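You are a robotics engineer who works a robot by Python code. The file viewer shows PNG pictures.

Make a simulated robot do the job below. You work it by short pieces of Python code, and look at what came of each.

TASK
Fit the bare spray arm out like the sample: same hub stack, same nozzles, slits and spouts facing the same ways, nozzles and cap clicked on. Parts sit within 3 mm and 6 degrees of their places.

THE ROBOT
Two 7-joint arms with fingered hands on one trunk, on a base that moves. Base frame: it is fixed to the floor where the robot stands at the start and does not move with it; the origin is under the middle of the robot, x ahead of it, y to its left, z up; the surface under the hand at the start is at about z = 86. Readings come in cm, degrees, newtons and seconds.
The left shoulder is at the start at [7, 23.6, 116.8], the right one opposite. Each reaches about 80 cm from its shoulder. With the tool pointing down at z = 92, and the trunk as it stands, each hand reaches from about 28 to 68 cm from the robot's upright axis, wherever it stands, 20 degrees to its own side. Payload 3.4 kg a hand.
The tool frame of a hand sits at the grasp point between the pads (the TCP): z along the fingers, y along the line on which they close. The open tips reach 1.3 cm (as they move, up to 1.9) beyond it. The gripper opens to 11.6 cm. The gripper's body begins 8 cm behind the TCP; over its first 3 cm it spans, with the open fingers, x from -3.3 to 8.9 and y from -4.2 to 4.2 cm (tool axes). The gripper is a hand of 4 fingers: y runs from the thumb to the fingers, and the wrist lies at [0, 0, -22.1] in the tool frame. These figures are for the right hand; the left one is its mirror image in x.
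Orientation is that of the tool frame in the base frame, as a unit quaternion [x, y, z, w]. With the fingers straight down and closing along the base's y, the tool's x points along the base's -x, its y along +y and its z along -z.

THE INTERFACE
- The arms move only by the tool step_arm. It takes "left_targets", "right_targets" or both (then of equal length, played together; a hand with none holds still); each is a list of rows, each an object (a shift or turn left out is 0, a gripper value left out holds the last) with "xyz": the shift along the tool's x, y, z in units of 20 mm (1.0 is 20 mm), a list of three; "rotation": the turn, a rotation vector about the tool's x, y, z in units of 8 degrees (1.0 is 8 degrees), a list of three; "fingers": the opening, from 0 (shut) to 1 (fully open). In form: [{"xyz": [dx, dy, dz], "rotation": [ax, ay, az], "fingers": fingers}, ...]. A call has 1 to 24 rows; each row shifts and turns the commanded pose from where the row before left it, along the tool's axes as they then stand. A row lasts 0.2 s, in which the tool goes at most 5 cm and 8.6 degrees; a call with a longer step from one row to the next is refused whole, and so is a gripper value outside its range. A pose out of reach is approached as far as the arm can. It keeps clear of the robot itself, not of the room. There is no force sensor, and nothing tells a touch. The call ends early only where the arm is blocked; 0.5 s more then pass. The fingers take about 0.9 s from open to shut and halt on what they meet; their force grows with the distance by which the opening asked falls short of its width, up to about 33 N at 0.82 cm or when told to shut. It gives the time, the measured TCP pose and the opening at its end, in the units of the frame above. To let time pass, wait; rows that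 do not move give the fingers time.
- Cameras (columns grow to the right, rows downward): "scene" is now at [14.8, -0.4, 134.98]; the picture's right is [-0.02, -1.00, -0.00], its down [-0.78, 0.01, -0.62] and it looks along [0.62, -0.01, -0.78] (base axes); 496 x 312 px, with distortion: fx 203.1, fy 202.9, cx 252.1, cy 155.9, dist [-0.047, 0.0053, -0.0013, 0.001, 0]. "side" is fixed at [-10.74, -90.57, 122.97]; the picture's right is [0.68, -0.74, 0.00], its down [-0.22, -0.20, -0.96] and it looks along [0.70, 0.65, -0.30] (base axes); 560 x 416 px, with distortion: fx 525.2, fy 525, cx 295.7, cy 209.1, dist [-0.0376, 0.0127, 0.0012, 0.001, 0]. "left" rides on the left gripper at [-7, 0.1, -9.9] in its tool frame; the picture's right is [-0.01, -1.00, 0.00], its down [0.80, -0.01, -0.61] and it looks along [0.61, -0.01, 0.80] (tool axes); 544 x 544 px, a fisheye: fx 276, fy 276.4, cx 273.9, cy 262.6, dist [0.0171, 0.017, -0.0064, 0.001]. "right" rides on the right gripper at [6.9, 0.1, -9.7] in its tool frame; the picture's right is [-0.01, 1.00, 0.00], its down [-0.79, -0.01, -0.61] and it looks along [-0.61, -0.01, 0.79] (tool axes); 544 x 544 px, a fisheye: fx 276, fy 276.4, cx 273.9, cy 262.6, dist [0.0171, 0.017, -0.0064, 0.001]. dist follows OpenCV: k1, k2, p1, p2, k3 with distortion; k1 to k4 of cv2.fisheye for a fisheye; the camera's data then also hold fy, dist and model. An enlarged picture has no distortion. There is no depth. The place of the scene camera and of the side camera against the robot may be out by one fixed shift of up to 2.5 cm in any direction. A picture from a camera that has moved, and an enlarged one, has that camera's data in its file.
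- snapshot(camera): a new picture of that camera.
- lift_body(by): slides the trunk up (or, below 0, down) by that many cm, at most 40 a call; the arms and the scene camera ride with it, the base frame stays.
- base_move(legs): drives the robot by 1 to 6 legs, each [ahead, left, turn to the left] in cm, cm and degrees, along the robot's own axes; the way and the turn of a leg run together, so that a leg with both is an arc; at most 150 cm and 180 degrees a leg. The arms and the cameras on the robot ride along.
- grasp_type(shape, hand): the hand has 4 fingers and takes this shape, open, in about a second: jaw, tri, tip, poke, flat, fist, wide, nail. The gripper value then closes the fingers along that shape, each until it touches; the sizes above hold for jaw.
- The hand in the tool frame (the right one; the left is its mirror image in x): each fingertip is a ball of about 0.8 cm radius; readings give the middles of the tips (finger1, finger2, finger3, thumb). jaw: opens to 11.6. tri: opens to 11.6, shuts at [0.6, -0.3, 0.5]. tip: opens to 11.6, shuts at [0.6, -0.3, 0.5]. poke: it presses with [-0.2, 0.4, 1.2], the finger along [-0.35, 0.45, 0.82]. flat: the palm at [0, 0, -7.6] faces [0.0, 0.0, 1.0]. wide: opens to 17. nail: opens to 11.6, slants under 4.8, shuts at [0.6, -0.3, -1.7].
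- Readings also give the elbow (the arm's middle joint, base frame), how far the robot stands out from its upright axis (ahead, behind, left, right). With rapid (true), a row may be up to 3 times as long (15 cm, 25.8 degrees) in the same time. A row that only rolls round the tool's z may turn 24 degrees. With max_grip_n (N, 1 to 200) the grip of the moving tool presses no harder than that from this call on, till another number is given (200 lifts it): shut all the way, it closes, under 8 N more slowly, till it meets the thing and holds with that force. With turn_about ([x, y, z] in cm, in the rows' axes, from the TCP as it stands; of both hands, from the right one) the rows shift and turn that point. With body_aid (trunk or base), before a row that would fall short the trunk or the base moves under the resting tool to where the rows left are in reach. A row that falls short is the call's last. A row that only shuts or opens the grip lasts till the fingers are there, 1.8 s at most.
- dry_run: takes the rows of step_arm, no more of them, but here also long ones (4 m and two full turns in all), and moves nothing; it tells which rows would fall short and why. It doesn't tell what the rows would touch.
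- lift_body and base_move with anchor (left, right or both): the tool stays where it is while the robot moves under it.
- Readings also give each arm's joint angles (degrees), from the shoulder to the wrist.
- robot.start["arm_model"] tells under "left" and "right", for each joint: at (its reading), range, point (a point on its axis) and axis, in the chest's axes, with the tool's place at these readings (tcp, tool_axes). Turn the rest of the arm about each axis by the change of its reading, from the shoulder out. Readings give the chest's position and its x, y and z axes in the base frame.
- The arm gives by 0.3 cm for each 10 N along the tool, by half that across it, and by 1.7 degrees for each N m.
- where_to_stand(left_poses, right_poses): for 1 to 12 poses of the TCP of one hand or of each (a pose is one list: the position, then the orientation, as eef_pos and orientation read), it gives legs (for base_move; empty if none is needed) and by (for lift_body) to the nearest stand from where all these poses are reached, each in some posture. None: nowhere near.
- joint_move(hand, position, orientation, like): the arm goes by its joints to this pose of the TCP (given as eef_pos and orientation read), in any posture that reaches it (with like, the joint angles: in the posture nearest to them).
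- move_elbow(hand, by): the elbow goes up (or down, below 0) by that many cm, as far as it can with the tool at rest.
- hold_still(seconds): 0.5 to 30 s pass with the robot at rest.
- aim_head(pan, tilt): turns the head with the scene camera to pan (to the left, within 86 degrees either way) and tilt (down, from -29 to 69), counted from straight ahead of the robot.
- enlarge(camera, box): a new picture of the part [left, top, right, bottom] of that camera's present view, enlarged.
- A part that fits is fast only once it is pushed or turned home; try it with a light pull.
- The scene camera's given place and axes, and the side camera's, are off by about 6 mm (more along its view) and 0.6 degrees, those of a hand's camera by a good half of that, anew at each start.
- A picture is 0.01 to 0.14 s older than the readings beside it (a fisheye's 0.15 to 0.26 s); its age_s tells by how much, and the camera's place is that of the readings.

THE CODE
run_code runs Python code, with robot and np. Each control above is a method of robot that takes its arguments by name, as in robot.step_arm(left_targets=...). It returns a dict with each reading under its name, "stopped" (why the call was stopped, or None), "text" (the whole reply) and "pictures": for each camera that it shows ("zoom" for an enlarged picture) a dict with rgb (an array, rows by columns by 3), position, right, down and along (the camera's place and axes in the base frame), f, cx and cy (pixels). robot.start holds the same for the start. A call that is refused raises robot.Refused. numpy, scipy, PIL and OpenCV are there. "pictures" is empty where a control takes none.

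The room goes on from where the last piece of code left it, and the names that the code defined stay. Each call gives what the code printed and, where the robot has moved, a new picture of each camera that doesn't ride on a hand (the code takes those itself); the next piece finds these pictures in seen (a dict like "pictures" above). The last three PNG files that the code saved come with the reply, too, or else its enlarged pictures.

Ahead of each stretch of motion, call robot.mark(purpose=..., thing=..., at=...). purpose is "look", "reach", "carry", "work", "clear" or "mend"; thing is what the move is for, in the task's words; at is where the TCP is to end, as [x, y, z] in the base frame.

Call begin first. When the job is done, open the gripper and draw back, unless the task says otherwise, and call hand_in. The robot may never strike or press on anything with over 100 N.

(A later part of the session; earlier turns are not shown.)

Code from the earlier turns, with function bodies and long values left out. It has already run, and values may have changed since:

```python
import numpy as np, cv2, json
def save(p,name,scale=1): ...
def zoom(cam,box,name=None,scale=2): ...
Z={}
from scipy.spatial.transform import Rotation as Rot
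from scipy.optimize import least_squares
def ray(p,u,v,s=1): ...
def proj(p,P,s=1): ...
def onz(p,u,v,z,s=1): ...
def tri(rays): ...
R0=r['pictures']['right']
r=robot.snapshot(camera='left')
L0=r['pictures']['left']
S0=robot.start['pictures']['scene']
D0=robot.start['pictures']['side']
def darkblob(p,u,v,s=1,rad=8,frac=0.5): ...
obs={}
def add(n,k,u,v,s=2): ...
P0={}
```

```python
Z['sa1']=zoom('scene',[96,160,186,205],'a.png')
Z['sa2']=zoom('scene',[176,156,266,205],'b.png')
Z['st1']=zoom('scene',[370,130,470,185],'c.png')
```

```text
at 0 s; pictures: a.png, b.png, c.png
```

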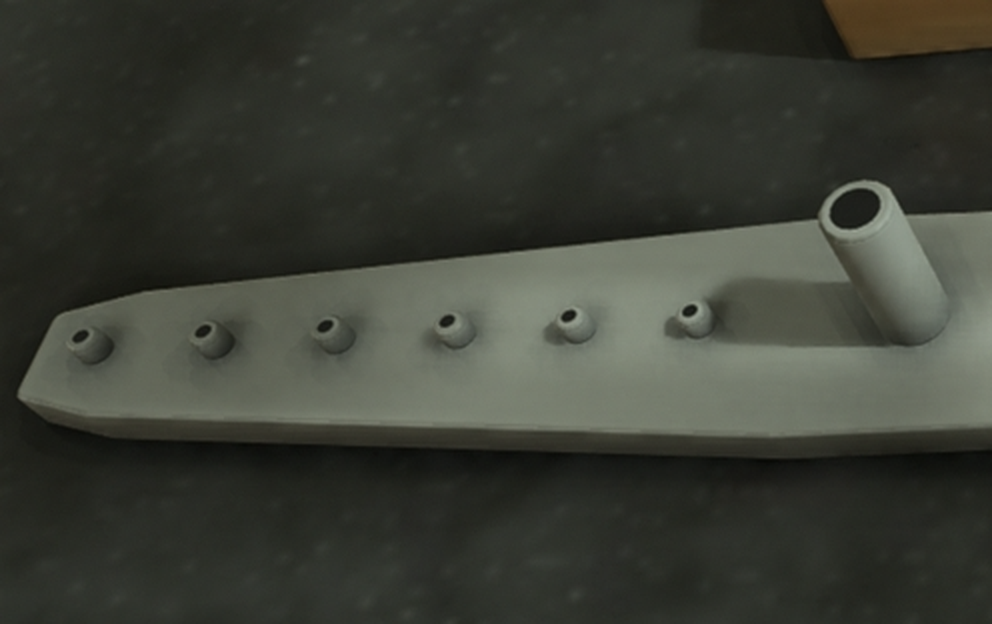

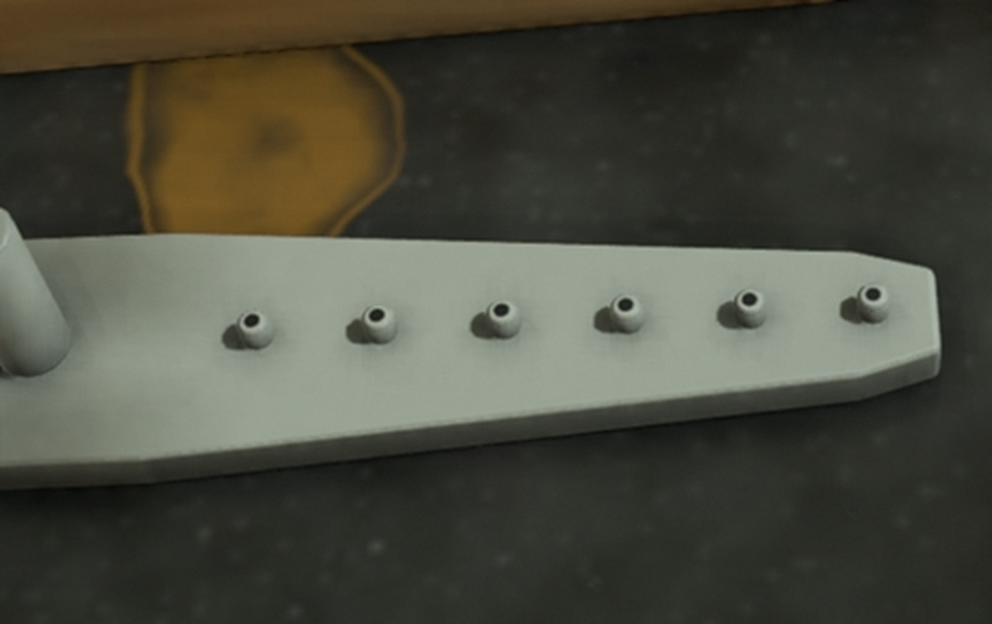

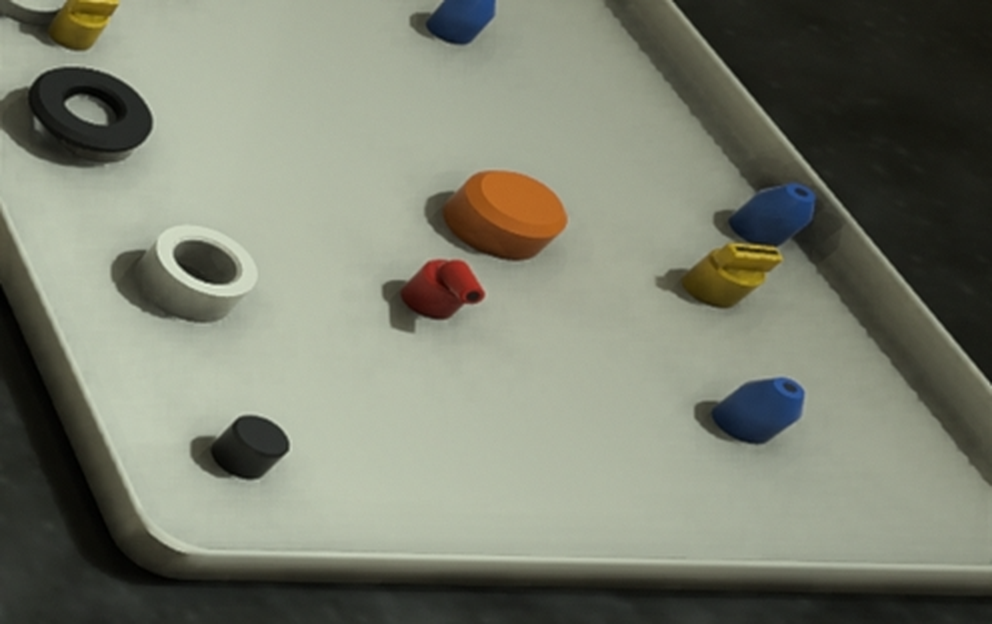

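```python
Z['st2']=zoom('scene',[345,85,435,141],'a.png')
Z['df']=zoom('side',[230,50,370,140],'b.png')
Z['sf']=zoom('scene',[225,30,355,100],'c.png')
def quat(r,h): return Rot.from_quat(r[h+'_orientation'])
def tipsW(r,h): return np.array(r[h+'_eef_pos'])+quat(r,h).apply(np.array(r[h+'_fingertips']))
print(proj(Z['df'],tipsW(robot.start,'right'),2)); print(proj(Z['sf'],tipsW(robot.start,'left'),2))
```

```text
[[108.056 714.819]
 [279.647 685.365]
 [922.056 782.233]
 [748.495 816.12 ]]
[[140.041 419.219]
 [139.143 526.604]
 [859.59  516.035]
 [798.41  410.706]]
at 0 s; pictures: a.png, b.png, c.png
```

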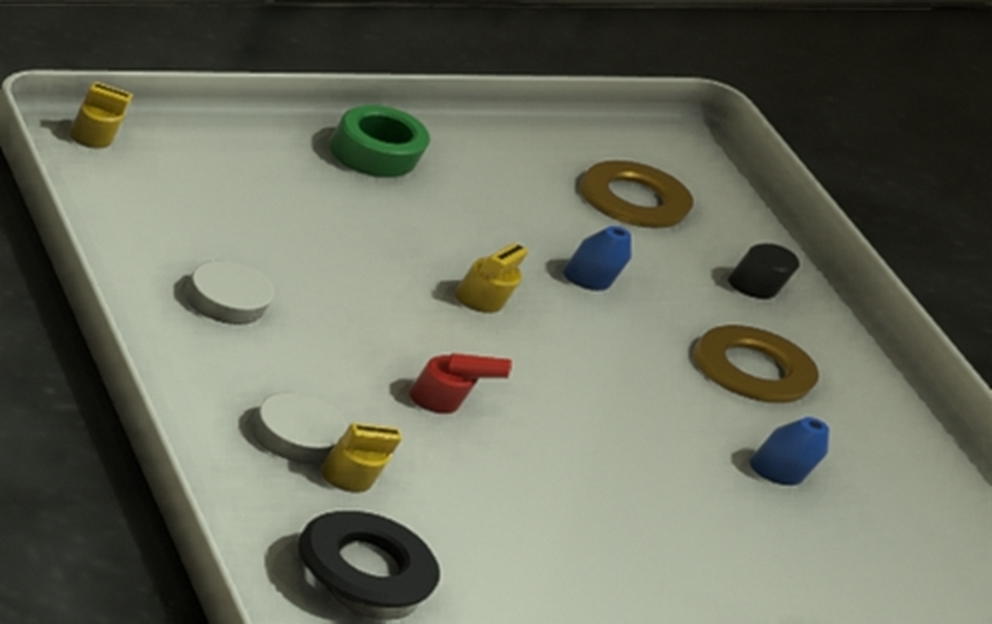

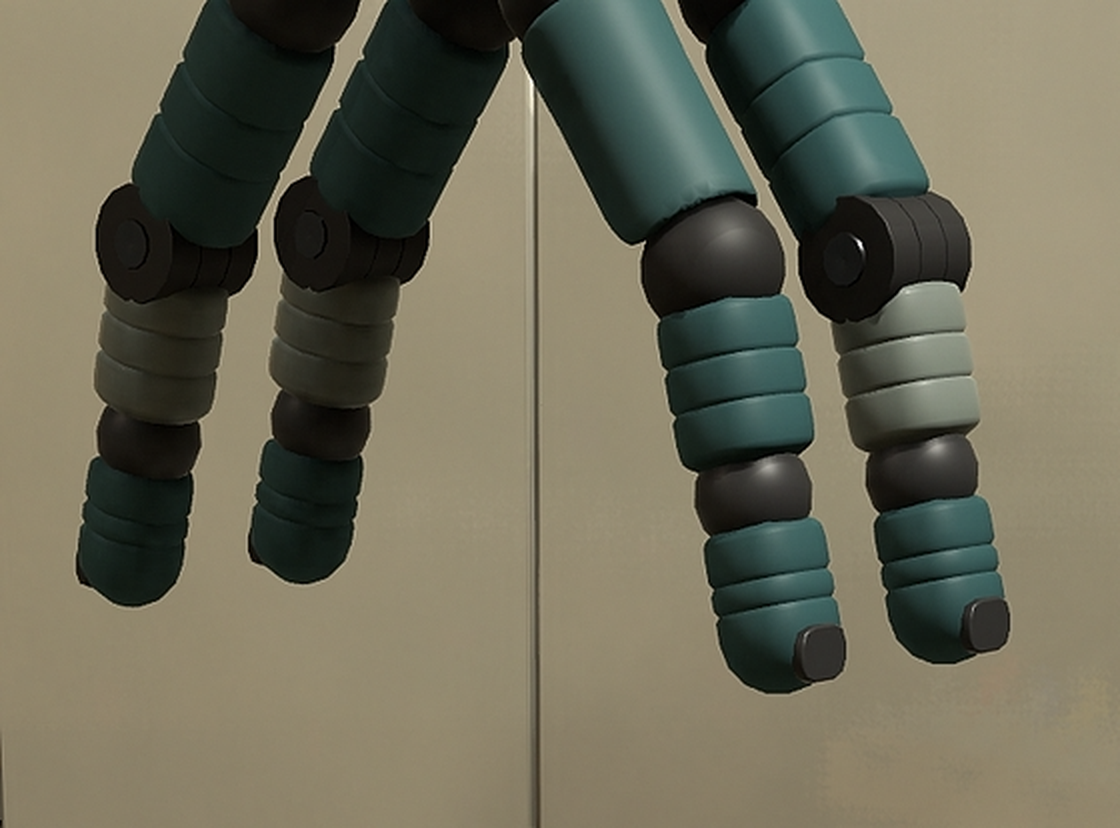

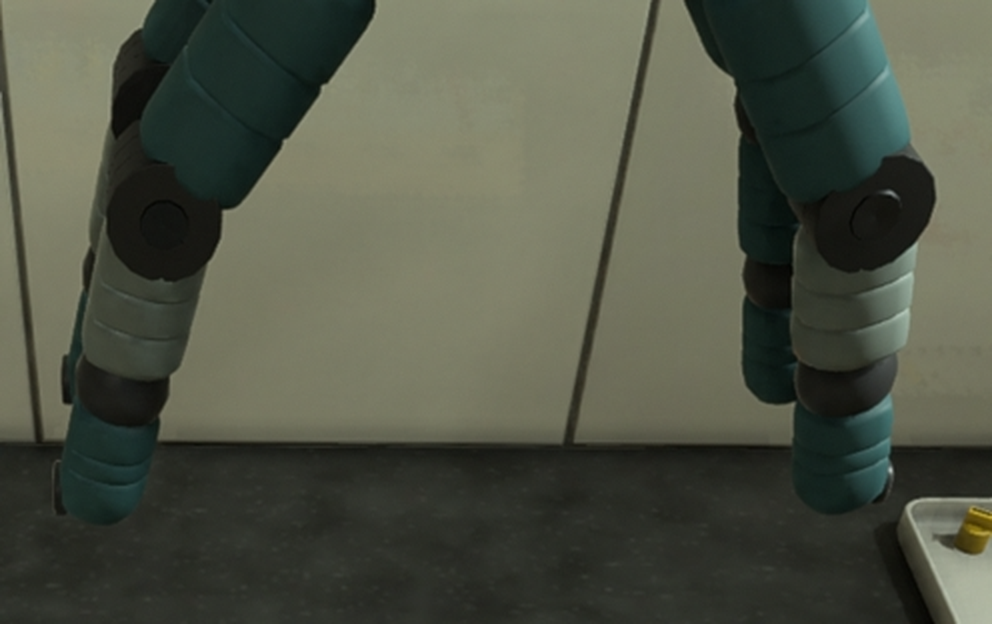

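```python
for i,(u,v) in enumerate([(80,337),(202,332),(324,327),(447,322),(568,317),(689,312)]): add('st%d'%i,'sa1',u,v)
for i,(u,v) in enumerate([(251,320),(376,315),(500,310),(625,305),(749,300),(873,295)]): add('st%d'%(i+6),'sa2',u,v)
add('post','sa1',855,208)
for n,(u,v) in dict(b1=(789,387),b2=(801,192),y1=(756,251),k1=(263,434),wh=(206,259),cap=(519,200),r1=(473,296),seal=(93,106)).items(): add(n,'st1',u,v)
for n,(u,v) in dict(b3=(815,424),b4=(618,232),y2=(376,431),y3=(511,252),y4=(112,91),k2=(772,257),gr=(384,127),w1=(758,359),w2=(638,189)).items(): add(n,'st2',u,v)
CAM={k:('scene' if k[0]=='s' else 'side' if k[0] in 'dt' else 'left' if k[0]=='l' else 'right') for k in Z}
# refine dark dots
for n,o in obs.items():
    if n.startswith('st') or n[0]=='b' or n=='post':
        for j,(k,u,v) in enumerate(o):
            uu,vv,a=darkblob(Z[k],u,v,1,rad=18 if n=='post' else 6)
            if np.hypot(uu-u,vv-v)<1.2: o[j]=(k,uu,vv)
            else: print('kept',n,k,u,v,uu,vv,a)
tR=tipsW(robot.start,'right'); tL=tipsW(robot.start,'left')
fixed=[('df',tR[0],131,553),('df',tR[1],302,532),('df',tR[2],944,606),('df',tR[3],777,633),('sf',tL[1],101,481),('sf',tL[2],838,469),('sf',tL[3],779,366)]
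def corr(p,c):
    # c: shift and rotation in the camera's own axes
    M=np.stack([p['right'],p['down'],p['along']],1)
    U,_,Vt=np.linalg.svd(M); M=U@Vt
    q=dict(p); q['position']=np.array(p['position'])+M@c[:3]
    M2=M@Rot.from_rotvec(np.radians(c[3:6])).as_matrix()
    q['right'],q['down'],q['along']=M2[:,0],M2[:,1],M2[:,2]
    return q
cams=['scene','side','left','right']; names=list(obs)
def res(x):
    C={c:x[6*i:6*i+6] for i,c in enumerate(cams)}
    P={n:x[24+3*i:27+3*i] for i,n in enumerate(names)}
    ZZ={k:corr(Z[k],C[CAM[k]]) for k in Z}
    r=[]
    for n in names:
        sg=0.5 if (n.startswith('st') or n[0] in 'by' or n=='post') else 1.5
        for k,u,v in obs[n]: r+=list((proj(ZZ[k],P[n])[0]-[u,v])/sg)
    for k,T,u,v in fixed: r+=list((proj(ZZ[k],T,2)[0]-[u,v])/10)
    for c in cams:
        r+=list(C[c][:3]/(2 if c in('scene','side') else 0.3))+list(C[c][3:]/(0.6 if c in('scene','side') else 0.35))
    for g in [['st%d'%i for i in range(12)],['b1','b2','b3','b4'],['y1','y2','y3','y4'],['k1','k2'],['w1','w2']]:
        z=np.array([P[n][2] for n in g]); r+=list((z-z.mean())/0.03)
    return np.array(r)
x0=np.r_[np.zeros(24),np.concatenate([P0[n] for n in names])]
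sol=least_squares(res,x0,loss='soft_l1')
CAL={c:sol.x[6*i:6*i+6] for i,c in enumerate(cams)}; print(CAL, np.sqrt(np.mean(sol.fun**2)))
PT={n:sol.x[24+3*i:27+3*i] for i,n in enumerate(names)}
for n in names: print(n,PT[n],[ (k,np.round(proj(corr(Z[k],CAL[CAM[k]]),PT[n])[0]-[u,v],1).tolist()) for k,u,v in obs[n]])
for k,T,u,v in fixed: print(proj(corr(Z[k],CAL[CAM[k]]),T,2)[0]-[u,v])
```

```text
kept st1 l1 194.25 330.25 193.140243902439 331.0060975609756 20
{'scene': array([ 0.59 ,  0.576,  0.615, -0.071, -0.042,  0.304]), 'side': array([ 0.232,  2.151,  0.755, -0.207, -0.52 ,  0.034]), 'left': array([ 0.061, -0.169,  0.239,  0.116,  0.086,  0.288]), 'right': array([ 0.093, -0.134, -0.972,  0.281,  0.144,  0.039])} 0.4472883364511206
st0 [42.396 38.89  88.084] [('l1', [0.2, -0.1]), ('d3', [0.2, -0.0]), ('sa1', [-0.2, 0.0])]
st1 [42.476 35.865 88.075] [('l1', [-0.6, 0.7]), ('d3', [0.1, 0.0]), ('sa1', [0.2, 0.1])]
st2 [42.562 32.86  88.084] [('l1', [0.0, -0.2]), ('d3', [-0.5, 0.1]), ('sa1', [0.1, -0.2])]
st3 [42.643 29.85  88.082] [('l1', [0.1, -0.2]), ('d3', [-0.3, 0.0]), ('sa1', [0.1, -0.1])]
st4 [42.718 26.837 88.081] [('l1', [0.1, -0.1]), ('d3', [-0.0, -0.1]), ('sa1', [-0.1, 0.0])]
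st5 [42.802 23.827 88.083] [('l1', [0.1, -0.1]), ('d3', [-0.1, 0.0]), ('sa1', [-0.0, -0.1])]
st6 [43.084 12.996 88.078] [('l2', [-0.0, 0.1]), ('d3', [0.2, -0.1]), ('sa2', [-0.0, 0.1])]
st7 [43.16   9.982 88.083] [('l2', [-0.1, 0.1]), ('d3', [0.2, -0.1]), ('sa2', [-0.0, 0.2])]
st8 [43.248  6.976 88.08 ] [('l2', [-0.0, -0.0]), ('d3', [0.0, -0.1]), ('sa2', [0.0, 0.1])]
st9 [43.331  3.967 88.083] [('l2', [-0.0, -0.1]), ('d3', [-0.1, 0.0]), ('sa2', [0.0, -0.0])]
st10 [43.409  0.964 88.084] [('l2', [-0.0, 0.0]), ('d3', [0.1, -0.0]), ('sa2', [-0.0, 0.1])]
st11 [43.493 -2.046 88.085] [('l2', [0.0, -0.0]), ('d3', [-0.0, 0.1]), ('sa2', [-0.0, -0.0])]
post [42.959 18.416 92.277] [('l1', [0.1, 0.1]), ('d3', [0.3, -0.1]), ('sa1', [-0.2, 0.1])]
b1 [ 46.233 -58.206  88.318] [('r1', [-0.1, -0.4]), ('t2', [0.1, -0.2]), ('st1', [-0.1, -0.0])]
b2 [ 54.013 -63.701  88.322] [('r1', [0.1, -0.2]), ('t2', [0.1, -0.2]), ('st1', [-0.1, 0.2])]
b3 [ 63.901 -58.618  88.323] [('r1', [0.1, -0.2]), ('t2', [0.1, -0.2]), ('st2', [-0.0, 0.1])]
b4 [ 73.844 -57.191  88.33 ] [('r1', [0.2, -0.3]), ('t2', [0.2, -0.1]), ('st2', [-0.0, 0.1])]
y1 [ 51.51  -60.529  88.415] [('r1', [-0.2, 0.5]), ('t2', [-0.3, 0.2]), ('st1', [0.1, -0.3])]
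y2 [ 63.921 -44.463  88.413] [('r1', [0.3, 0.1]), ('t1', [-0.1, 0.3]), ('st2', [0.3, -0.7])]
y3 [ 72.702 -52.816  88.418] [('r1', [-0.1, -0.1]), ('t3', [0.1, -0.3]), ('st2', [-0.2, 0.3])]
y4 [ 82.635 -42.331  88.427] [('r1', [-0.2, -0.1]), ('t3', [-0.0, 0.1]), ('st2', [-0.1, -0.1])]
k1 [ 45.316 -42.03   87.663] [('r1', [0.1, 0.2]), ('t1', [0.1, 0.9]), ('st1', [-0.5, 0.2])]
k2 [ 73.202 -62.762  87.641] [('r1', [-0.3, 2.3]), ('t3', [-0.6, -0.2]), ('st2', [1.0, -0.0])]
cap [ 54.38  -54.904  87.845] [('r1', [-0.2, 1.9]), ('t2', [-0.8, 1.0]), ('st1', [0.6, -0.8])]
wh [ 52.028 -43.344  87.777] [('r1', [-0.0, 0.8]), ('t1', [-0.1, 0.1]), ('st1', [0.1, 0.7])]
seal [ 59.205 -42.732  87.696] [('r1', [-0.1, 1.1]), ('t1', [-0.7, 1.0]), ('st1', [0.6, -1.0])]
w1 [ 68.853 -60.421  86.791] [('r1', [-0.4, 0.9]), ('t3', [-0.4, 0.5]), ('st2', [0.1, -0.1])]
w2 [ 78.325 -61.034  86.791] [('r1', [-0.2, 0.9]), ('t3', [-0.3, 0.4]), ('st2', [0.1, 0.1])]
gr [ 81.241 -52.481  87.556] [('r1', [0.6, 2.8]), ('t3', [-0.1, 0.5]), ('st2', [0.4, 0.7])]
r1 [ 49.932 -50.545  88.328] [('r1', [-0.0, -0.4]), ('t1', [0.2, -0.2]), ('st1', [-0.2, 0.1])]
r2 [ 66.878 -50.075  88.294] [('r1', [0.2, -0.4]), ('t2', [0.2, -0.1])]
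[-4.972  2.443]
[-1.877 -1.109]
[4.88  1.603]
[-4.83   2.106]
[2.001 1.112]
[ 2.211 -1.801]
[-0.295 -2.508]
at 0 s; pictures: none, as the robot has not moved
```

```python
def ZC(k): return corr(Z[k],CAL[CAM[k]])
def width(k,P,u1,u2,v):
    p=ZC(k); o,d1=ray(p,u1,v,2); _,d2=ray(p,u2,v,2)
    n1=np.cross(d1,[0,0,1]);n1/=np.linalg.norm(n1); n2=np.cross(d2,[0,0,1]);n2/=np.linalg.norm(n2)
    return (P-o)@n1-(P-o)@n2
def zat(k,P,u,v,rad=0):
    o,d=ray(ZC(k),u,v,2); h=np.linalg.norm(d[:2]); t=(np.linalg.norm((P-o)[:2])-rad)/h
    return o[2]+t*d[2]
print('blue dia',width('t2',PT['b1'],216,327,600),'bottom',zat('t2',PT['b1'],270,667,0.8),'cone start',zat('t2',PT['b1'],217,570))
print('yel dia',width('t2',PT['y1'],535,644,535),'bottom',zat('t2',PT['y1'],588,593,0.8),'shoulder',zat('t2',PT['y1'],590,524,0.8))
print('blk dia',width('t1',PT['k1'],137,231,550),'bottom',zat('t1',PT['k1'],184,597,0.8))
print('red dia',width('t1',PT['r1'],789,886,595),'bottom',zat('t1',PT['r1']+[1.0,-.4,0],838,642,0.8))
print('cap dia',width('t2',PT['cap'],269,456,365),'bottom',zat('t2',PT['cap'],362,440,1.5),'sh',zat('t2',PT['cap'],364,373,1.5))
print('wh dia',width('t1',PT['wh'],407,579,440),'id',width('t1',PT['wh'],439,549,410),'ch',width('t1',PT['wh'],432,556,408),'bottom',zat('t1',PT['wh'],492,513,1.5))
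print('seal dia',width('t1',PT['seal'],598,815,310),'id',width('t1',PT['seal'],655,757,292),'mid',zat('t1',PT['seal'],706,346,2.0),'ped',width('t1',PT['seal'],641,788,362),zat('t1',PT['seal'],714,394,1.4),'bot',zat('t1',PT['seal'],710,359,1.8))
print('w dia',width('t3',PT['w1'],660,846,583),'id',width('t3',PT['w1'],705,801,583),'ch',width('t3',PT['w1'],699,808,575),'bottom',zat('t3',PT['w1'],752,628,1.8))
print('gr dia',width('t3',PT['gr'],580,717,325),'id',width('t3',PT['gr'],607,692,305),'bottom',zat('t3',PT['gr'],647,370,1.5))
print('post dia',width('d3',PT['post'],445,518,330),'bottom',zat('d3',PT['post'],492,426,0.85))
print('stub dia',width('d3',PT['st11'],920,955,567),'bottom',zat('d3',PT['st11'],938,583,0.4))
print('arm corner',tri([ray(ZC('d3'),936,604,2),ray(ZC('sa2'),938,349,2)]), tri([ray(ZC('d3'),940,655,2),ray(ZC('sa2'),938,374,2)]))
# sample
SP={}
for n,a,b in [('bL1',('s1',375,293),('d1',389,381)),('bL2',('s1',747,264),('d1',697,442)),('bR1',('s3',204,277),('d2',261,343)),('bR2',('s3',561,249),('d2',639,417)),('cap',('s2',485,151),('d1',884,293)),('rL',('s1',244,343),('d1',235,374)),
   ('yL1a',('s1',499,286),('d1',462,402)),('yL1b',('s1',501,264),('d1',517,393)),('yR1a',('s3',326,282),('d2',357,366)),('yR1b',('s3',320,251),('d2',410,354)),('yR2a',('s3',447,273),('d2',483,392)),('yR2b',('s3',438,241),('d2',535,379))]:
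    SP[n],e=tri([ray(ZC(a[0]),a[1],a[2],2),ray(ZC(b[0]),b[1],b[2],2)]); print(n,SP[n],np.round(e,2))
c=SP['cap']
for n,v,rad in [('cap bottom',387,1.5),('green bottom',448,1.5),('w2 top',452,1.8),('w2 bottom',476,1.8),('white bottom',548,1.5),('w1 top',554,1.8),('w1 bottom',574,1.8),('seal bottom',605,1.8)]: print(n,zat('d1',c,892,v,rad))
SC=corr(S0,CAL['scene'])
for u,v in [(81,221),(250,225),(480,230),(250,82),(400,84),(168,151),(325,138),(318,112)]: print((u,v),onz(SC,u,v,86))
print('tray',[onz(ZC('r1'),u,v,87.6,2) for u,v in [(235,1015),(915,1035),(3,10),(1085,150)]])
```

```text
blue dia 1.5940094538144112 bottom 86.40129128251766 cone start 87.4749568121275
yel dia 1.5840642653119517 bottom 86.39727841201342 shoulder 87.54077372210799
blk dia 1.574954049804945 bottom 86.40473879395415
red dia 1.5461827688487306 bottom 86.53001985362043
cap dia 2.9706077423681387 bottom 86.39120767811215 sh 87.5702113109861
wh dia 2.999879687017592 id 1.9148558671927862 ch 2.1582384770193492 bottom 86.42960006773174
seal dia 3.9992980804544818 id 1.8781495468807305 mid 87.42282209018035 ped 2.7171379181629733 86.23984564570685 bot 87.09103215832151
w dia 3.5261261898136844 id 1.8201269747966031 ch 2.0654641115998165 bottom 86.39073572954254
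gr dia 3.0501989799941978 id 1.8900451833916465 bottom 86.42566907126847
post dia 1.8062154225098244 bottom 87.33488463964362
stub dia 0.7986561261340839 bottom 87.33649256347147
arm corner (array([42.393, -3.616, 87.307]), [0.017956174712860092, 0.017956174712870553]) (array([42.387, -3.645, 86.07 ]), [0.004388583832034076, 0.00438858383204379])
bL1 [58.465 14.467 94.336] [0.01 0.01]
bL2 [59.303  5.486 94.32 ] [0.01 0.01]
bR1 [60.218 -5.294 94.319] [0.03 0.03]
bR2 [ 61.056 -14.264  94.315] [0.02 0.02]
cap [59.784  0.079 97.896] [0.04 0.04]
rL [56.775 17.329 94.34 ] [0.02 0.02]
yL1a [58.237 11.44  94.506] [0.16 0.16]
yL1b [59.432 11.519 94.357] [0.01 0.01]
yR1a [59.877 -8.282 94.425] [0.01 0.01]
yR1b [61.116 -8.254 94.392] [0.03 0.03]
yR2a [ 60.14  -11.296  94.414] [0.01 0.01]
yR2b [ 61.401 -11.231  94.389] [0.01 0.01]
cap bottom 96.42065048355678
green bottom 95.28455359683623
w2 top 95.27729464041313
w2 bottom 94.82951399139444
white bottom 93.40776763311331
w1 top 93.36713044482941
w1 bottom 92.99040200675243
seal bottom 92.40504598975281
(81, 221) [33.142 41.836 86.   ]
(250, 225) [31.889 -0.525 86.   ]
(480, 230) [ 28.489 -56.534  86.   ]
(250, 82) [93.725 -1.287 86.   ]
(400, 84) [ 91.489 -66.474  86.   ]
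(168, 151) [55.625 24.832 86.   ]
(325, 138) [ 59.977 -25.387  86.   ]
(318, 112) [ 73.125 -26.03   86.   ]
tray [array([ 82.645, -66.707,  87.6  ]), array([ 84.494, -38.852,  87.6  ]), array([ 40.801, -64.313,  87.6  ]), array([ 44.765, -37.532,  87.6  ])]
at 0 s; pictures: none, as the robot has not moved
```

```python
def Rdown(yaw,tilt=0):
    # yaw 0: closing along base y, camera on the -x side; tilt>0: fingers point away from the camera side (towards base +x at yaw 0)
    return Rot.from_euler('z',yaw,degrees=True)*Rot.from_euler('y',-tilt,degrees=True)*Rot.from_quat([0,1,0,0])
print(Rdown(0,20).apply([0,0,1]))
def pose(P,yaw,tilt=0): return list(map(float,P))+list(map(float,Rdown(yaw,tilt).as_quat()))
def wts(ps):
    r=robot.where_to_stand(right_poses=ps); return r['text']
for n in ['y4','gr','w2','k2','w1','b3']:
    print(n,wts([pose([*PT[n][:2],88],0)]))
print('w2+hub',wts([pose([*PT['w2'][:2],88],0),pose([43,18.4,95],70)]))
print('w1+hub',wts([pose([*PT['w1'][:2],88],0),pose([43,18.4,95],70)]))
print('k1+st0',wts([pose([*PT['b2'][:2],88],0),pose([42.4,38.9,89],70)]))
RC=corr(R0,CAL['right'])
for z in [15,20,25,30]:
    print(z,[onz(RC,u,v,z,2)[:2] for u,v in [(708,100),(708,20),(750,145),(870,163),(923,125)]])
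zoom('right',[320,0,480,130],'a.png');
```

```text
[ 0.342  0.    -0.94 ]
y4 legs: None
by: None
gr legs: None
by: None
w2 legs: None
by: None
k2 legs: [[0.0, -52.5, 0.0], [0.0, 0.0, 60.0]]
by: 0.0
w1 legs: [[0.0, -45.0, 0.0], [0.0, 0.0, 60.0]]
by: 0.0
b3 legs: [[0.0, -37.5, 0.0], [0.0, 0.0, 30.0]]
by: 0.0
w2+hub legs: None
by: None
w1+hub legs: [[0.0, -37.5, 0.0], [0.0, 0.0, 90.0]]
by: 0.0
k1+st0 legs: None
by: None
15 [array([ 13.445, -18.035]), array([ -2.201, -18.515]), array([21.155, -9.415]), array([20.372, 16.706]), array([ 9.56 , 28.458])]
20 [array([ 14.096, -19.39 ]), array([ -0.831, -19.848]), array([ 21.45 , -11.166]), array([20.704, 13.753]), array([10.389, 24.965])]
25 [array([ 14.746, -20.746]), array([  0.538, -21.181]), array([ 21.746, -12.918]), array([21.035, 10.8  ]), array([11.218, 21.472])]
30 [array([ 15.396, -22.101]), array([  1.908, -22.514]), array([ 22.042, -14.67 ]), array([21.367,  7.848]), array([12.047, 17.979])]
at 0 s; pictures: scene, side, a.png
```

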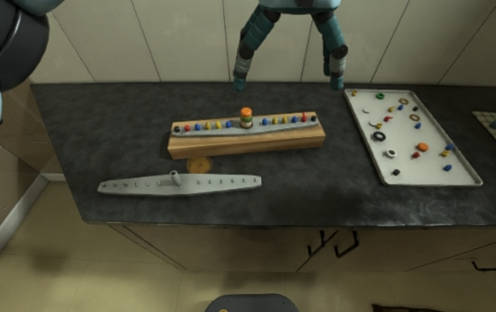

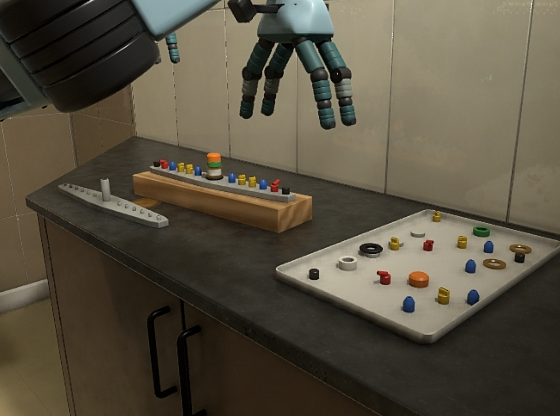

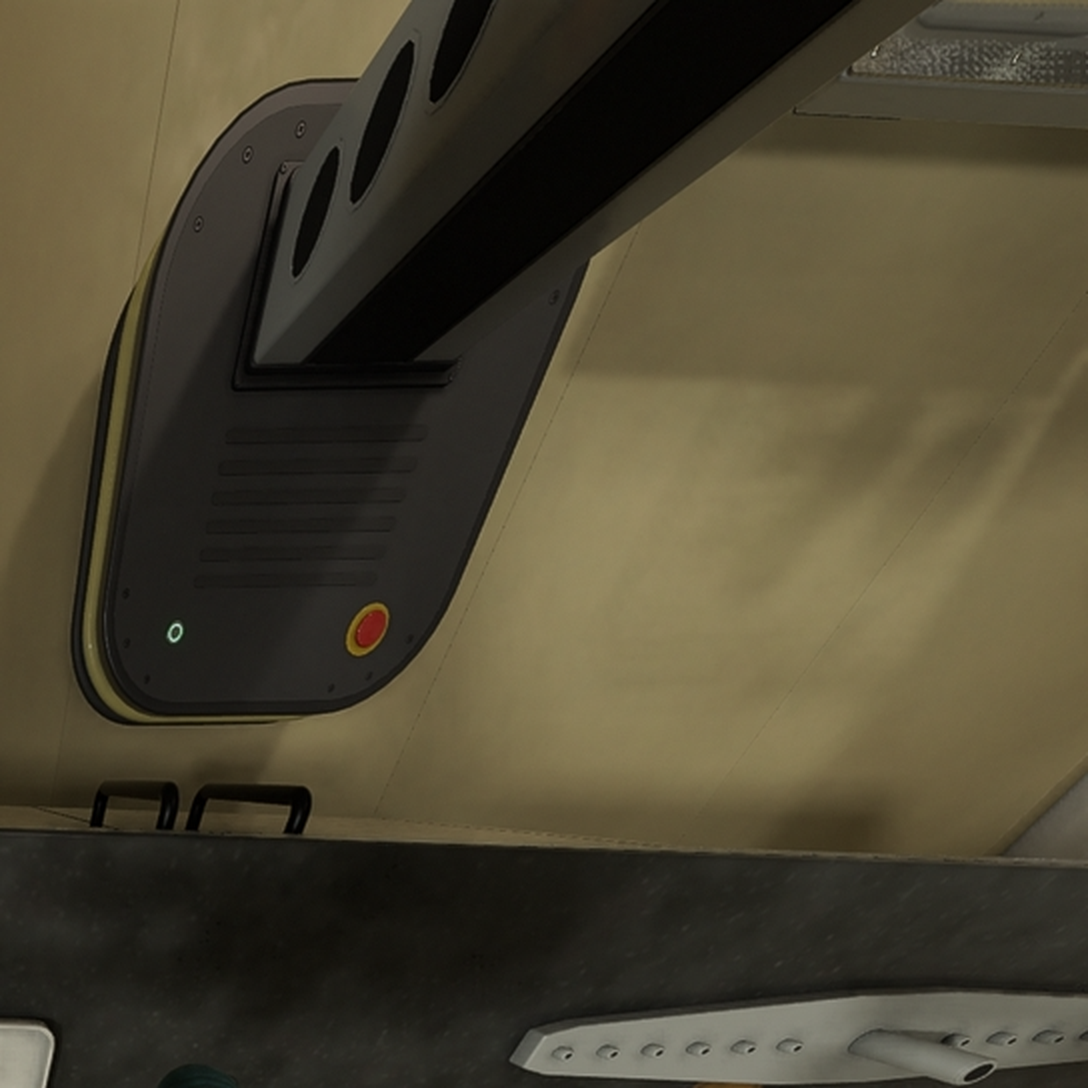

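```python
AM=robot.start['arm_model']
def fk(h,q):
    m=AM[h]; R=np.eye(3); t=np.zeros(3); pts=[]
    for i in range(7):
        a=np.array(m['axis'][i]);a=a/np.linalg.norm(a); p=np.array(m['point'][i])
        pts.append(R@p+t)
        Ri=Rot.from_rotvec(a*np.radians(q[i]-m['at'][i])).as_matrix()
        t=t+R@(p-Ri@p); R=R@Ri
    return R@np.array(m['tcp'])+t, R@np.array(m['tool_axes']).T, np.array(pts)
def ik(h,P,Rm,stand,q0=None):
    bx,by,hd,cz=stand; Rb=Rot.from_euler('z',hd,degrees=True).as_matrix()
    Pc=Rb.T@(np.array(P)-[bx,by,cz]); Rc=Rb.T@Rm.as_matrix()
    lo,hi=np.array(AM[h]['range']).T
    q0=np.clip(AM[h]['at'] if q0 is None else q0,lo+1,hi-1)
    def f(q):
        p,R,_=fk(h,q); return np.r_[p-Pc,Rot.from_matrix(R@Rc.T).as_rotvec()*30,(q-q0)*0.0005]
    s=least_squares(f,q0,bounds=(lo,hi),max_nfev=60)
    pts=fk(h,s.x)[2]@Rb.T+[bx,by,cz]
    return s.x,np.linalg.norm(s.fun[:6]),pts
p,R,pts=fk('right',AM['right']['at']); print(np.linalg.norm(pts[3]-pts[1]),np.linalg.norm(pts[5]-pts[3]))
for e in [2,10,20,30,40]:
    q=list(AM['right']['at']); q[3]=e; pts=fk('right',q)[2]; print(e,np.linalg.norm(pts[5]-pts[1]))
Z['rb']=zoom('right',[320,0,480,130])
print('rug',[onz(RC,u,v,0.5,2)[:2] for u,v in [(460,116),(192,125),(477,2)]])
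print('counter edge',[onz(RC,u,v,86.05,2)[:2] for u,v in [(250,217),(540,205),(800,227),(1000,272)]])
LC=corr(L0,CAL['left'])
print('counter edge',[onz(LC,u,v,86.05,2)[:2] for u,v in [(80,378),(400,361),(750,378)]])
print('base stop button',tri([ray(ZC('rb'),370,628,2),ray(SC,224.5,312)]))
for z in [3,8,12,20,25]: print(z,[onz(ZC('rb'),u,v,z,2)[:2] for u,v in [(74,640),(100,390),(160,724),(290,714),(520,450),(125,480),(330,80)]])
DC=corr(D0,CAL['side'])
print('handle',tri([ray(ZC('rb'),308,790,2),ray(DC,152,314)]),tri([ray(ZC('rb'),172,787,2),ray(DC,183,336)]))
```

```text
27.495806953061038 30.494104348217867
2 57.79719493422634
10 57.98585381664416
20 57.82549680909508
30 57.22624508815331
40 56.19269736724579
rug [array([ 16.068, -64.828]), array([   7.14 , -126.634]), array([ -8.578, -60.698])]
counter edge [array([ 28.903, -68.072]), array([ 30.17, -47.91]), array([ 30.525, -30.112]), array([ 30.8  , -10.962])]
counter edge [array([33.835, 41.34 ]), array([32.176,  5.835]), array([ 31.073, -23.688])]
Traceback (most recent call last):
  File "code13", line 29, in <module>
    print('base stop button',tri([ray(ZC('rb'),370,628,2),ray(SC,224.5,312)]))
                                      ~~^^^^^^
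  File "code11", line 2, in ZC
    def ZC(k): return corr(Z[k],CAL[CAM[k]])
                                    ~~~^^^
KeyError: 'rb'
at 0 s; pictures: 038_zoom.png
```

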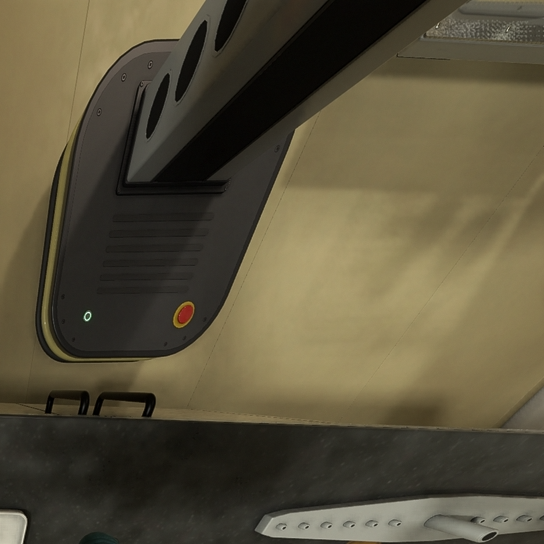

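```python
CAM['rb']='right'
for z in [3,8,12,20,25]: print(z,[onz(ZC('rb'),u,v,z,2)[:2] for u,v in [(74,640),(100,390),(160,724),(290,714),(520,450),(125,480),(330,80)]])
DC=corr(D0,CAL['side'])
print('handle',tri([ray(ZC('rb'),308,790,2),ray(DC,152,314)]),tri([ray(ZC('rb'),172,787,2),ray(DC,183,336)]))
ARMYAW=1.535
ST=[PT['st%d'%i] for i in range(12)]; HUB=PT['post']
asg=dict(k1=0,r1=1,b1=2,y1=3,y2=4,b2=5,b3=6,y3=7,y4=8,b4=9,r2=10,k2=11,seal=-1,w1=-1,wh=-1,w2=-1,gr=-1,cap=-1)
def shoulder(st):
    a=np.radians(st[2]); return np.array([st[0]+6.75*np.cos(a)+23.4*np.sin(a),st[1]+6.75*np.sin(a)-23.4*np.cos(a)])
for hd in [45,60,75,90]:
  for bx in [3,6,9]:
    best=[]
    for by in np.arange(-50,0,1.):
        s=shoulder((bx,by,hd))
        dp=max(np.linalg.norm(PT[n][:2]-s) for n in asg); dh=np.linalg.norm(HUB[:2]-s); d0=np.linalg.norm(ST[0][:2]-s)
        best.append((max(dp,dh),by,s,dp,dh,d0))
    b=min(best,key=lambda t:t[0]); print(hd,bx,b)
```

```text
3 [array([ 11.302, -19.515]), array([-12.18 , -20.355]), array([21.52 , -3.284]), array([20.427, 17.993]), array([-6.828, 38.058]), array([ -4.625, -15.303]), array([-32.321,   0.496])]
8 [array([ 11.976, -20.675]), array([-10.533, -21.48 ]), array([21.771, -5.115]), array([20.724, 15.281]), array([-5.403, 34.514]), array([ -3.291, -16.637]), array([-29.84 ,  -1.492])]
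12 [array([ 12.516, -21.602]), array([ -9.216, -22.38 ]), array([21.972, -6.581]), array([20.961, 13.111]), array([-4.263, 31.68 ]), array([ -2.224, -17.704]), array([-27.855,  -3.082])]
20 [array([ 13.595, -23.457]), array([ -6.581, -24.179]), array([22.374, -9.511]), array([21.435,  8.771]), array([-1.983, 26.01 ]), array([ -0.09 , -19.838]), array([-23.886,  -6.263])]
25 [array([ 14.269, -24.617]), array([ -4.934, -25.303]), array([ 22.625, -11.342]), array([21.732,  6.058]), array([-0.558, 22.467]), array([  1.244, -21.172]), array([-21.405,  -8.251])]
handle (array([ 29.001, -20.634,  78.796]), [0.34265141233438645, 0.3426514123343889]) (array([ 28.793, -29.494,  78.395]), [0.36522730747524174, 0.3652273074752444])
45 3 (np.float64(59.20064856572213), np.float64(-26.0), array([ 24.319, -37.773]), np.float64(58.802122739461964), np.float64(59.20064856572213), np.float64(78.7657481550728))
45 6 (np.float64(56.91834200832778), np.float64(-24.0), array([ 27.319, -35.773]), np.float64(56.91834200832778), np.float64(56.40140217347661), np.float64(76.17040454645714))
45 9 (np.float64(54.71913941593853), np.float64(-23.0), array([ 30.319, -34.773]), np.float64(54.71913941593853), np.float64(54.67082056734738), np.float64(74.64680085183534))
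60 3 (np.float64(57.4923239660871), np.float64(-30.0), array([ 26.64 , -35.854]), np.float64(57.4923239660871), np.float64(56.671092658135024), np.float64(76.38701590002226))
60 6 (np.float64(55.277628614157734), np.float64(-29.0), array([ 29.64 , -34.854]), np.float64(55.277628614157734), np.float64(54.910432034168664), np.float64(74.83951426547456))
60 9 (np.float64(53.27943645808566), np.float64(-28.0), array([ 32.64 , -33.854]), np.float64(53.15886694981363), np.float64(53.27943645808566), np.float64(73.39570554790033))
75 3 (np.float64(56.99669142238549), np.float64(-36.0), array([ 27.35 , -35.536]), np.float64(56.99669142238549), np.float64(56.165308832647604), np.float64(75.93211119989205))
75 6 (np.float64(54.80662239475433), np.float64(-35.0), array([ 30.35 , -34.536]), np.float64(54.80662239475433), np.float64(54.43325118361139), np.float64(74.40803937541969))
75 9 (np.float64(52.83385044239705), np.float64(-34.0), array([ 33.35 , -33.536]), np.float64(52.71535718880923), np.float64(52.83385044239705), np.float64(72.98922616465556))
90 3 (np.float64(57.53663127033353), np.float64(-43.0), array([ 26.4 , -36.25]), np.float64(57.53663127033353), np.float64(57.119231555292316), np.float64(76.82383369367922))
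90 6 (np.float64(55.35267027828746), np.float64(-42.0), array([ 29.4 , -35.25]), np.float64(55.30354001760768), np.float64(55.35267027828746), np.float64(75.27049097178505))
90 9 (np.float64(53.675574069587114), np.float64(-40.0), array([ 32.4 , -33.25]), np.float64(53.675574069587114), np.float64(52.73421259845737), np.float64(72.82933442224045))
at 0 s; pictures: none, as the robot has not moved
```

```python
import time
def margin_ik(P,Rm,st,seeds=([24,90,0,90,100,-100,0],[70,30,-40,60,0,-90,0],[0,80,0,40,90,-90,0],[80,10,0,30,0,-90,0],[-30,70,0,60,90,-90,0],[-30,110,0,60,90,-90,0])):
    lo,hi=np.array(AM['right']['range']).T
    bx,by,hd,cz=st; Rb=Rot.from_euler('z',hd,degrees=True).as_matrix()
    Pc=Rb.T@(np.array(P)-[bx,by,cz]); Rc=Rb.T@Rm.as_matrix()
    out=[]
    for q0 in seeds[:3]:
        def f(q):
            p,R,_=fk('right',q); u=(2*q-lo-hi)/(hi-lo)
            return np.r_[p-Pc,Rot.from_matrix(R@Rc.T).as_rotvec()*30,0.05*u[:6]**4]
        s=least_squares(f,np.array(q0,float),bounds=(lo,hi),max_nfev=25)
        out.append((np.linalg.norm(s.fun[:6]),s.cost,s.x))
        if out[-1][0]<0.02: break
    e,c,q=min(out,key=lambda t:t[1])
    el=fk('right',q)[2][3]@Rb.T+[bx,by,cz]
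    return round(e,2),np.round(q),np.round(el)
t=time.time()
for st in [(5,-29,60,119),(6.5,-34,75,119)]:
    print(st,shoulder(st))
    for n in ['seal','w1','wh','w2','gr','cap','y4','k2','b2']: print(n,*margin_ik([*PT[n][:2],88],Rdown(0),st))
    print('hub',*margin_ik([*HUB[:2],95],Rdown(90),st)); print('hub low',*margin_ik([*HUB[:2],88.5],Rdown(90),st)); print('st11',*margin_ik([*ST[11][:2],89],Rdown(90),st))
for st in [(5,-9,60,119)]:
    print(st,shoulder(st))
    for n in ['k1','r1','b1','y1','y2','b2','b3']: print(n,*margin_ik([*PT[n][:2],88],Rdown(0),st))
    print('st0',*margin_ik([*ST[0][:2],89],Rdown(90),st))
print(time.time()-t)
```

```text
(5, -29, 60, 119) [ 28.64  -34.854]
seal 0.0 [ 29. 134. -84. 123. 111. -36. -50.] [ 43. -53. 134.]
w1 0.0 [  42.  124. -104.   78.  138.  -49.  -99.] [ 45. -55. 128.]
wh 0.0 [ 26. 143. -90. 137. 100. -27. -42.] [ 40. -52. 137.]
w2 0.0 [  -7.   64.   79.   34.   17.  -96. -113.] [ 51. -48. 110.]
gr 0.0 [ 26.  97. -73.  40. 132. -68. -94.] [ 53. -48. 120.]
cap 0.0 [  29.  144. -106.  120.  132.  -26.  -89.] [ 39. -53. 137.]
y4 0.0 [-12.  93. -17.  47. 113. -71. -77.] [ 54. -46. 119.]
k2 0.0 [  37.  113. -105.   58.  151.  -56. -109.] [ 49. -53. 125.]
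b2 0.0 [  38.  144. -118.  106.  143.  -32. -110.] [ 38. -56. 135.]
hub 0.0 [ 79.   8. -69.  47.  68. -96. -84.] [ 43. -12. 115.]
hub low 0.0 [ 65.   2. -47.  43.  43. -96. -91.] [ 40. -12. 109.]
st11 0.0 [  47.   49.  -55.  113.   65. -100.  -67.] [ 53. -31. 107.]
(6.5, -34, 75, 119) [ 30.85  -33.536]
seal 0.0 [  24.  144. -100.  127.  128.  -22.  -63.] [ 46. -47. 138.]
w1 0.0 [  45.  135. -123.   82.  153.  -43. -108.] [ 48. -52. 130.]
wh 0.0 [  10.  147. -103.  141.  151.   -6.  -87.] [ 46. -42. 140.]
w2 0.0 [  63.  117. -131.   44.  152.  -62. -110.] [ 53. -50. 122.]
gr 0.0 [  48.  112. -115.   51.  150.  -59.  -99.] [ 54. -47. 124.]
cap 0.26 [  25.  147. -124.  122.  164.  -18. -118.] [ 44. -48. 138.]
y4 0.0 [ 54. 110. -99.  58. 127. -62. -78.] [ 55. -46. 123.]
k2 0.0 [  55.  128. -127.   63.  152.  -53. -111.] [ 50. -52. 126.]
b2 1.03 [  37.  147. -136.  106.  164.  -28. -128.] [ 43. -52. 135.]
hub 0.0 [  66.   19.  -42.   57.   48. -107.  -83.] [ 44. -11. 110.]
hub low 0.0 [ 61.  19. -45.  54.  48. -98. -84.] [ 44. -12. 108.]
st11 0.0 [ 39.  64. -47. 118.  70. -95. -60.] [ 56. -30. 110.]
(5, -9, 60, 119) [ 28.64  -14.854]
k1 0.44 [  26.  147. -125.  122.  164.  -18. -134.] [ 38. -33. 138.]
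r1 0.0 [  44.  147. -129.   97.  149.  -36. -127.] [ 35. -37. 133.]
b1 0.0 [  53.  147. -139.   81.  156.  -43. -143.] [ 33. -39. 130.]
y1 0.0 [  62.  141. -136.   65.  150.  -53. -138.] [ 36. -40. 127.]
y2 0.0 [  42.  130. -111.   83.  144.  -45. -108.] [ 42. -36. 130.]
b2 0.0 [  78.  137. -133.   43.  136.  -65. -138.] [ 37. -41. 121.]
b3 0.0 [  79.  121. -138.   33.  144.  -68. -132.] [ 43. -38. 119.]
st0 0.0 [ 66.  -0. -46.  41.  41. -97. -91.] [ 40.   9. 110.]
2.804265260696411
at 0 s; pictures: none, as the robot has not moved
```

```python
def axes_at(h,q):
    m=AM[h]; R=np.eye(3); out=[]
    for i in range(7):
        a=np.array(m['axis'][i]);a=a/np.linalg.norm(a); out.append(R@a)
        R=R@Rot.from_rotvec(a*np.radians(q[i]-m['at'][i])).as_matrix()
    return np.array(out)
print(axes_at('right',np.zeros(7))); print(fk('right',np.zeros(7)))
A0=np.round(axes_at('right',np.zeros(7))); p0,R00,pts0=fk('right',np.zeros(7)); SH=pts0[1]; E0=pts0[3]-SH; W0=pts0[5]-pts0[3]
lo,hi=np.array(AM['right']['range']).T
q4s=np.arange(11,144.1,0.25); dd=np.linalg.norm(E0+Rot.from_rotvec(np.outer(np.radians(q4s),A0[3])).apply(W0),axis=1)
def eul(Rs,ax):
    s=''.join('XYZ'[int(np.argmax(abs(a)))] for a in ax); sg=np.array([a.sum() for a in ax])
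    e=Rs.as_euler(s,degrees=True); e2=e.copy(); e2[:,0]+=180; e2[:,2]+=180
    e2[:,1]=-e[:,1] if s[0]==s[2] else 180-e[:,1]
    return [((x*sg+180)%360-180) for x in (e,e2)]
def swivel(P,Rm,st,n=72):
    bx,by,hd,cz=st; Rb=Rot.from_euler('z',hd,degrees=True)
    Pc=Rb.inv().apply(np.array(P)-[bx,by,cz]); Rc=Rb.inv()*Rm
    W=Pc-22.14*Rc.apply([0,0,1])-SH; d=np.linalg.norm(W)
    if d>dd.max() or d<dd.min(): return None
    q4=np.interp(-d,-dd,q4s); R4=Rot.from_rotvec(A0[3]*np.radians(q4)); w=E0+R4.apply(W0)
    Ra=Rot.align_vectors([W],[w])[0]
    Rs=Rot.from_rotvec(np.outer(np.linspace(0,2*np.pi,n,endpoint=False),W/d))*Ra
    Rw=(Rs*R4).inv()*Rc*Rot.from_matrix(R00).inv()
    out=[]
    el=Rb.apply(Rs.apply(E0)+SH)+[bx,by,cz]
    for a in eul(Rs,A0[:3]):
        for b in eul(Rw,A0[4:]):
            q=np.c_[a,np.full(n,q4),b]; m=np.minimum(q-lo,hi-q)[:,:6].min(1)
            m=np.where((el[:,2]>100)&(q[:,5]<0),m,-99)
            out.append(np.c_[m,q,el])
    return np.concatenate(out)
def bestm(P,Rm,st):
    o=swivel(P,Rm,st)
    if o is None: return -99,None
    i=o[:,0].argmax(); return o[i,0],o[i,1:]
import warnings; warnings.filterwarnings('ignore')
for hd,bx in [(35,4.5),(45,4.5),(52,4.8),(60,5.3)]:
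  for cz in [114,119,125]:
    st=(bx,0,hd,cz); st=(bx,-35-shoulder(st)[1],hd,cz)
    print(np.round(st),{n:int(bestm([*PT[n][:2],88],Rdown(0),st)[0]) for n in ['seal','w1','wh','w2','gr','cap','y4','k2','b2']},int(bestm([*HUB[:2],95],Rdown(90),st)[0]),int(bestm([*HUB[:2],88.5],Rdown(90),st)[0]))
for hd,bx in [(20,5),(35,4.5),(45,4.5),(52,4.8),(60,5.3)]:
  for cz in [114,119]:
    st=(bx,0,hd,cz); st=(bx,-14-shoulder(st)[1],hd,cz)
    print(np.round(st),{n:int(bestm([*PT[n][:2],88],Rdown(0),st)[0]) for n in ['k1','r1','b1','y1','y2','b2','b3']},int(bestm([*ST[0][:2],88.5],Rdown(90),st)[0]))
```

```text
[[ 0.    -1.     0.002]
 [-1.    -0.    -0.002]
 [ 0.002 -0.002 -1.   ]
 [-0.    -1.     0.002]
 [ 0.002 -0.002 -1.   ]
 [-0.    -1.     0.002]
 [ 0.002 -0.002 -1.   ]]
(array([  6.876, -23.548, -79.776]), array([[ 0.   ,  1.   ,  0.002],
       [ 1.   , -0.   , -0.002],
       [-0.002,  0.002, -1.   ]]), array([[  6.75 , -16.7  ,   0.06 ],
       [  6.749, -23.39 ,   0.07 ],
       [  6.76 , -23.407,  -8.132],
       [  9.664, -23.441, -27.271],
       [  6.812, -23.467, -36.991],
       [  6.846, -23.499, -57.636],
       [  6.848, -23.511, -63.136]]))
[  4. -20.  35. 114.] {'seal': 31, 'w1': 42, 'wh': 14, 'w2': -99, 'gr': -99, 'cap': 31, 'y4': -99, 'k2': 29, 'b2': 45} 5 5
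[  4. -20.  35. 119.] {'seal': 33, 'w1': 48, 'wh': 17, 'w2': -99, 'gr': -99, 'cap': 33, 'y4': -99, 'k2': 21, 'b2': 40} 5 2
[  4. -20.  35. 125.] {'seal': 38, 'w1': 50, 'wh': 22, 'w2': -99, 'gr': -99, 'cap': 33, 'y4': -99, 'k2': -99, 'b2': 35} 3 -99
[  4. -23.  45. 114.] {'seal': 25, 'w1': 43, 'wh': 9, 'w2': -99, 'gr': -99, 'cap': 26, 'y4': 25, 'k2': 41, 'b2': 40} 17 16
[  4. -23.  45. 119.] {'seal': 27, 'w1': 40, 'wh': 12, 'w2': -99, 'gr': -99, 'cap': 29, 'y4': 10, 'k2': 42, 'b2': 43} 17 14
[  4. -23.  45. 125.] {'seal': 32, 'w1': 43, 'wh': 17, 'w2': -99, 'gr': -99, 'cap': 34, 'y4': -99, 'k2': 31, 'b2': 37} 15 5
[  5. -26.  52. 114.] {'seal': 21, 'w1': 46, 'wh': 6, 'w2': 26, 'gr': 33, 'cap': 23, 'y4': 36, 'k2': 42, 'b2': 37} 24 24
[  5. -26.  52. 119.] {'seal': 24, 'w1': 40, 'wh': 8, 'w2': 15, 'gr': 26, 'cap': 25, 'y4': 35, 'k2': 39, 'b2': 40} 24 22
[  5. -26.  52. 125.] {'seal': 29, 'w1': 36, 'wh': 14, 'w2': -99, 'gr': -99, 'cap': 30, 'y4': 20, 'k2': 33, 'b2': 42} 22 16
[  5. -29.  60. 114.] {'seal': 18, 'w1': 48, 'wh': 3, 'w2': 39, 'gr': 40, 'cap': 20, 'y4': 42, 'k2': 44, 'b2': 35} 30 31
[  5. -29.  60. 119.] {'seal': 20, 'w1': 44, 'wh': 5, 'w2': 33, 'gr': 40, 'cap': 23, 'y4': 45, 'k2': 41, 'b2': 37} 31 30
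[  5. -29.  60. 125.] {'seal': 25, 'w1': 36, 'wh': 11, 'w2': 18, 'gr': 29, 'cap': 28, 'y4': 37, 'k2': 29, 'b2': 42} 30 25
[  5.   6.  20. 114.] {'k1': 35, 'r1': 42, 'b1': 43, 'y1': 33, 'y2': 37, 'b2': -99, 'b3': -99} -12
[  5.   6.  20. 119.] {'k1': 37, 'r1': 40, 'b1': 39, 'y1': 27, 'y2': 40, 'b2': -99, 'b3': -99} -99
[  4.   1.  35. 114.] {'k1': 28, 'r1': 50, 'b1': 44, 'y1': 41, 'y2': 41, 'b2': -99, 'b3': -99} 8
[  4.   1.  35. 119.] {'k1': 30, 'r1': 43, 'b1': 48, 'y1': 40, 'y2': 42, 'b2': -99, 'b3': -99} 6
[  4.  -2.  45. 114.] {'k1': 25, 'r1': 47, 'b1': 43, 'y1': 39, 'y2': 46, 'b2': 27, 'b3': -99} 19
[  4.  -2.  45. 119.] {'k1': 27, 'r1': 50, 'b1': 47, 'y1': 45, 'y2': 40, 'b2': 17, 'b3': -99} 17
[  5.  -5.  52. 114.] {'k1': 22, 'r1': 46, 'b1': 38, 'y1': 36, 'y2': 48, 'b2': 31, 'b3': 18} 26
[  5.  -5.  52. 119.] {'k1': 25, 'r1': 49, 'b1': 45, 'y1': 43, 'y2': 44, 'b2': 29, 'b3': -99} 24
[  5.  -8.  60. 114.] {'k1': 21, 'r1': 41, 'b1': 32, 'y1': 7, 'y2': 46, 'b2': 32, 'b3': 31} 32
[  5.  -8.  60. 119.] {'k1': 23, 'r1': 47, 'b1': 19, 'y1': 39, 'y2': 50, 'b2': 36, 'b3': 25} 32
at 0 s; pictures: none, as the robot has not moved
```

```python
def leg_to(cur,tgt):
    th=np.radians(tgt[2]-cur[2]); d=Rot.from_euler('z',-cur[2],degrees=True).apply([tgt[0]-cur[0],tgt[1]-cur[1],0])[:2]
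    if abs(th)<1e-4: return [float(d[0]),float(d[1]),0.]
    V=np.array([[np.sin(th),-(1-np.cos(th))],[1-np.cos(th),np.sin(th)]])/th
    v=np.linalg.solve(V,d); return [float(v[0]),float(v[1]),float(np.degrees(th))]
lg=leg_to(robot.start['robot x, y, heading'],(5.0,-27.5,57)); print(lg)
robot.mark(purpose='reach',thing='black seal of the hub stack',at=[59.2,-42.7,88.0])
r=robot.base_move(legs=[lg]); print(r['text']); LAST=r
```

```text
[-9.339986219067308, -27.929105703919607, 57.00000000000001]
time_s: 3.0
left_eef_pos: [32.38, 2.76, 119.18]
left_orientation: [-0.476, 0.879, 0.0, -0.001]
left_finger_gap: 11.57
left_shape: jaw
left_fingertips: [[-1.87, 6.59, 0.57], [1.85, 6.56, 0.53], [1.88, -6.65, 0.42], [-1.92, -6.55, 0.53]]
left_joint angles: [119.2, 0.3, -80.2, 68.6, -65.0, 108.5, -14.9]
left_elbow: [4.05, 9.0, 130.83]
right_eef_pos: [64.08, -24.46, 113.24]
right_orientation: [-0.477, 0.879, 0.001, -0.002]
right_finger_gap: 11.59
right_shape: jaw
right_fingertips: [[1.9, 6.63, 0.52], [-1.88, 6.64, 0.47], [-1.89, -6.61, 0.5], [1.9, -6.52, 0.5]]
right_joint angles: [23.7, 98.6, 3.9, 101.1, 104.3, -115.3, -77.2]
right_elbow: [51.86, -49.13, 121.96]
trunk travel left (down, up): [-67.5, 26.5]
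robot x, y, heading: [5.07, -27.73, 57.1]
stands out: [50.3, 26.3, 29.0, 56.8]
chest position: [5.43, -27.87, 116.89]
chest axes: [[0.5461, 0.8377, -0.0024], [-0.8377, 0.5461, 0.0016], [0.0026, 0.0011, 1.0]]
head pan, tilt: [-0.9, 51.3]
at 3 s; pictures: scene, side
```

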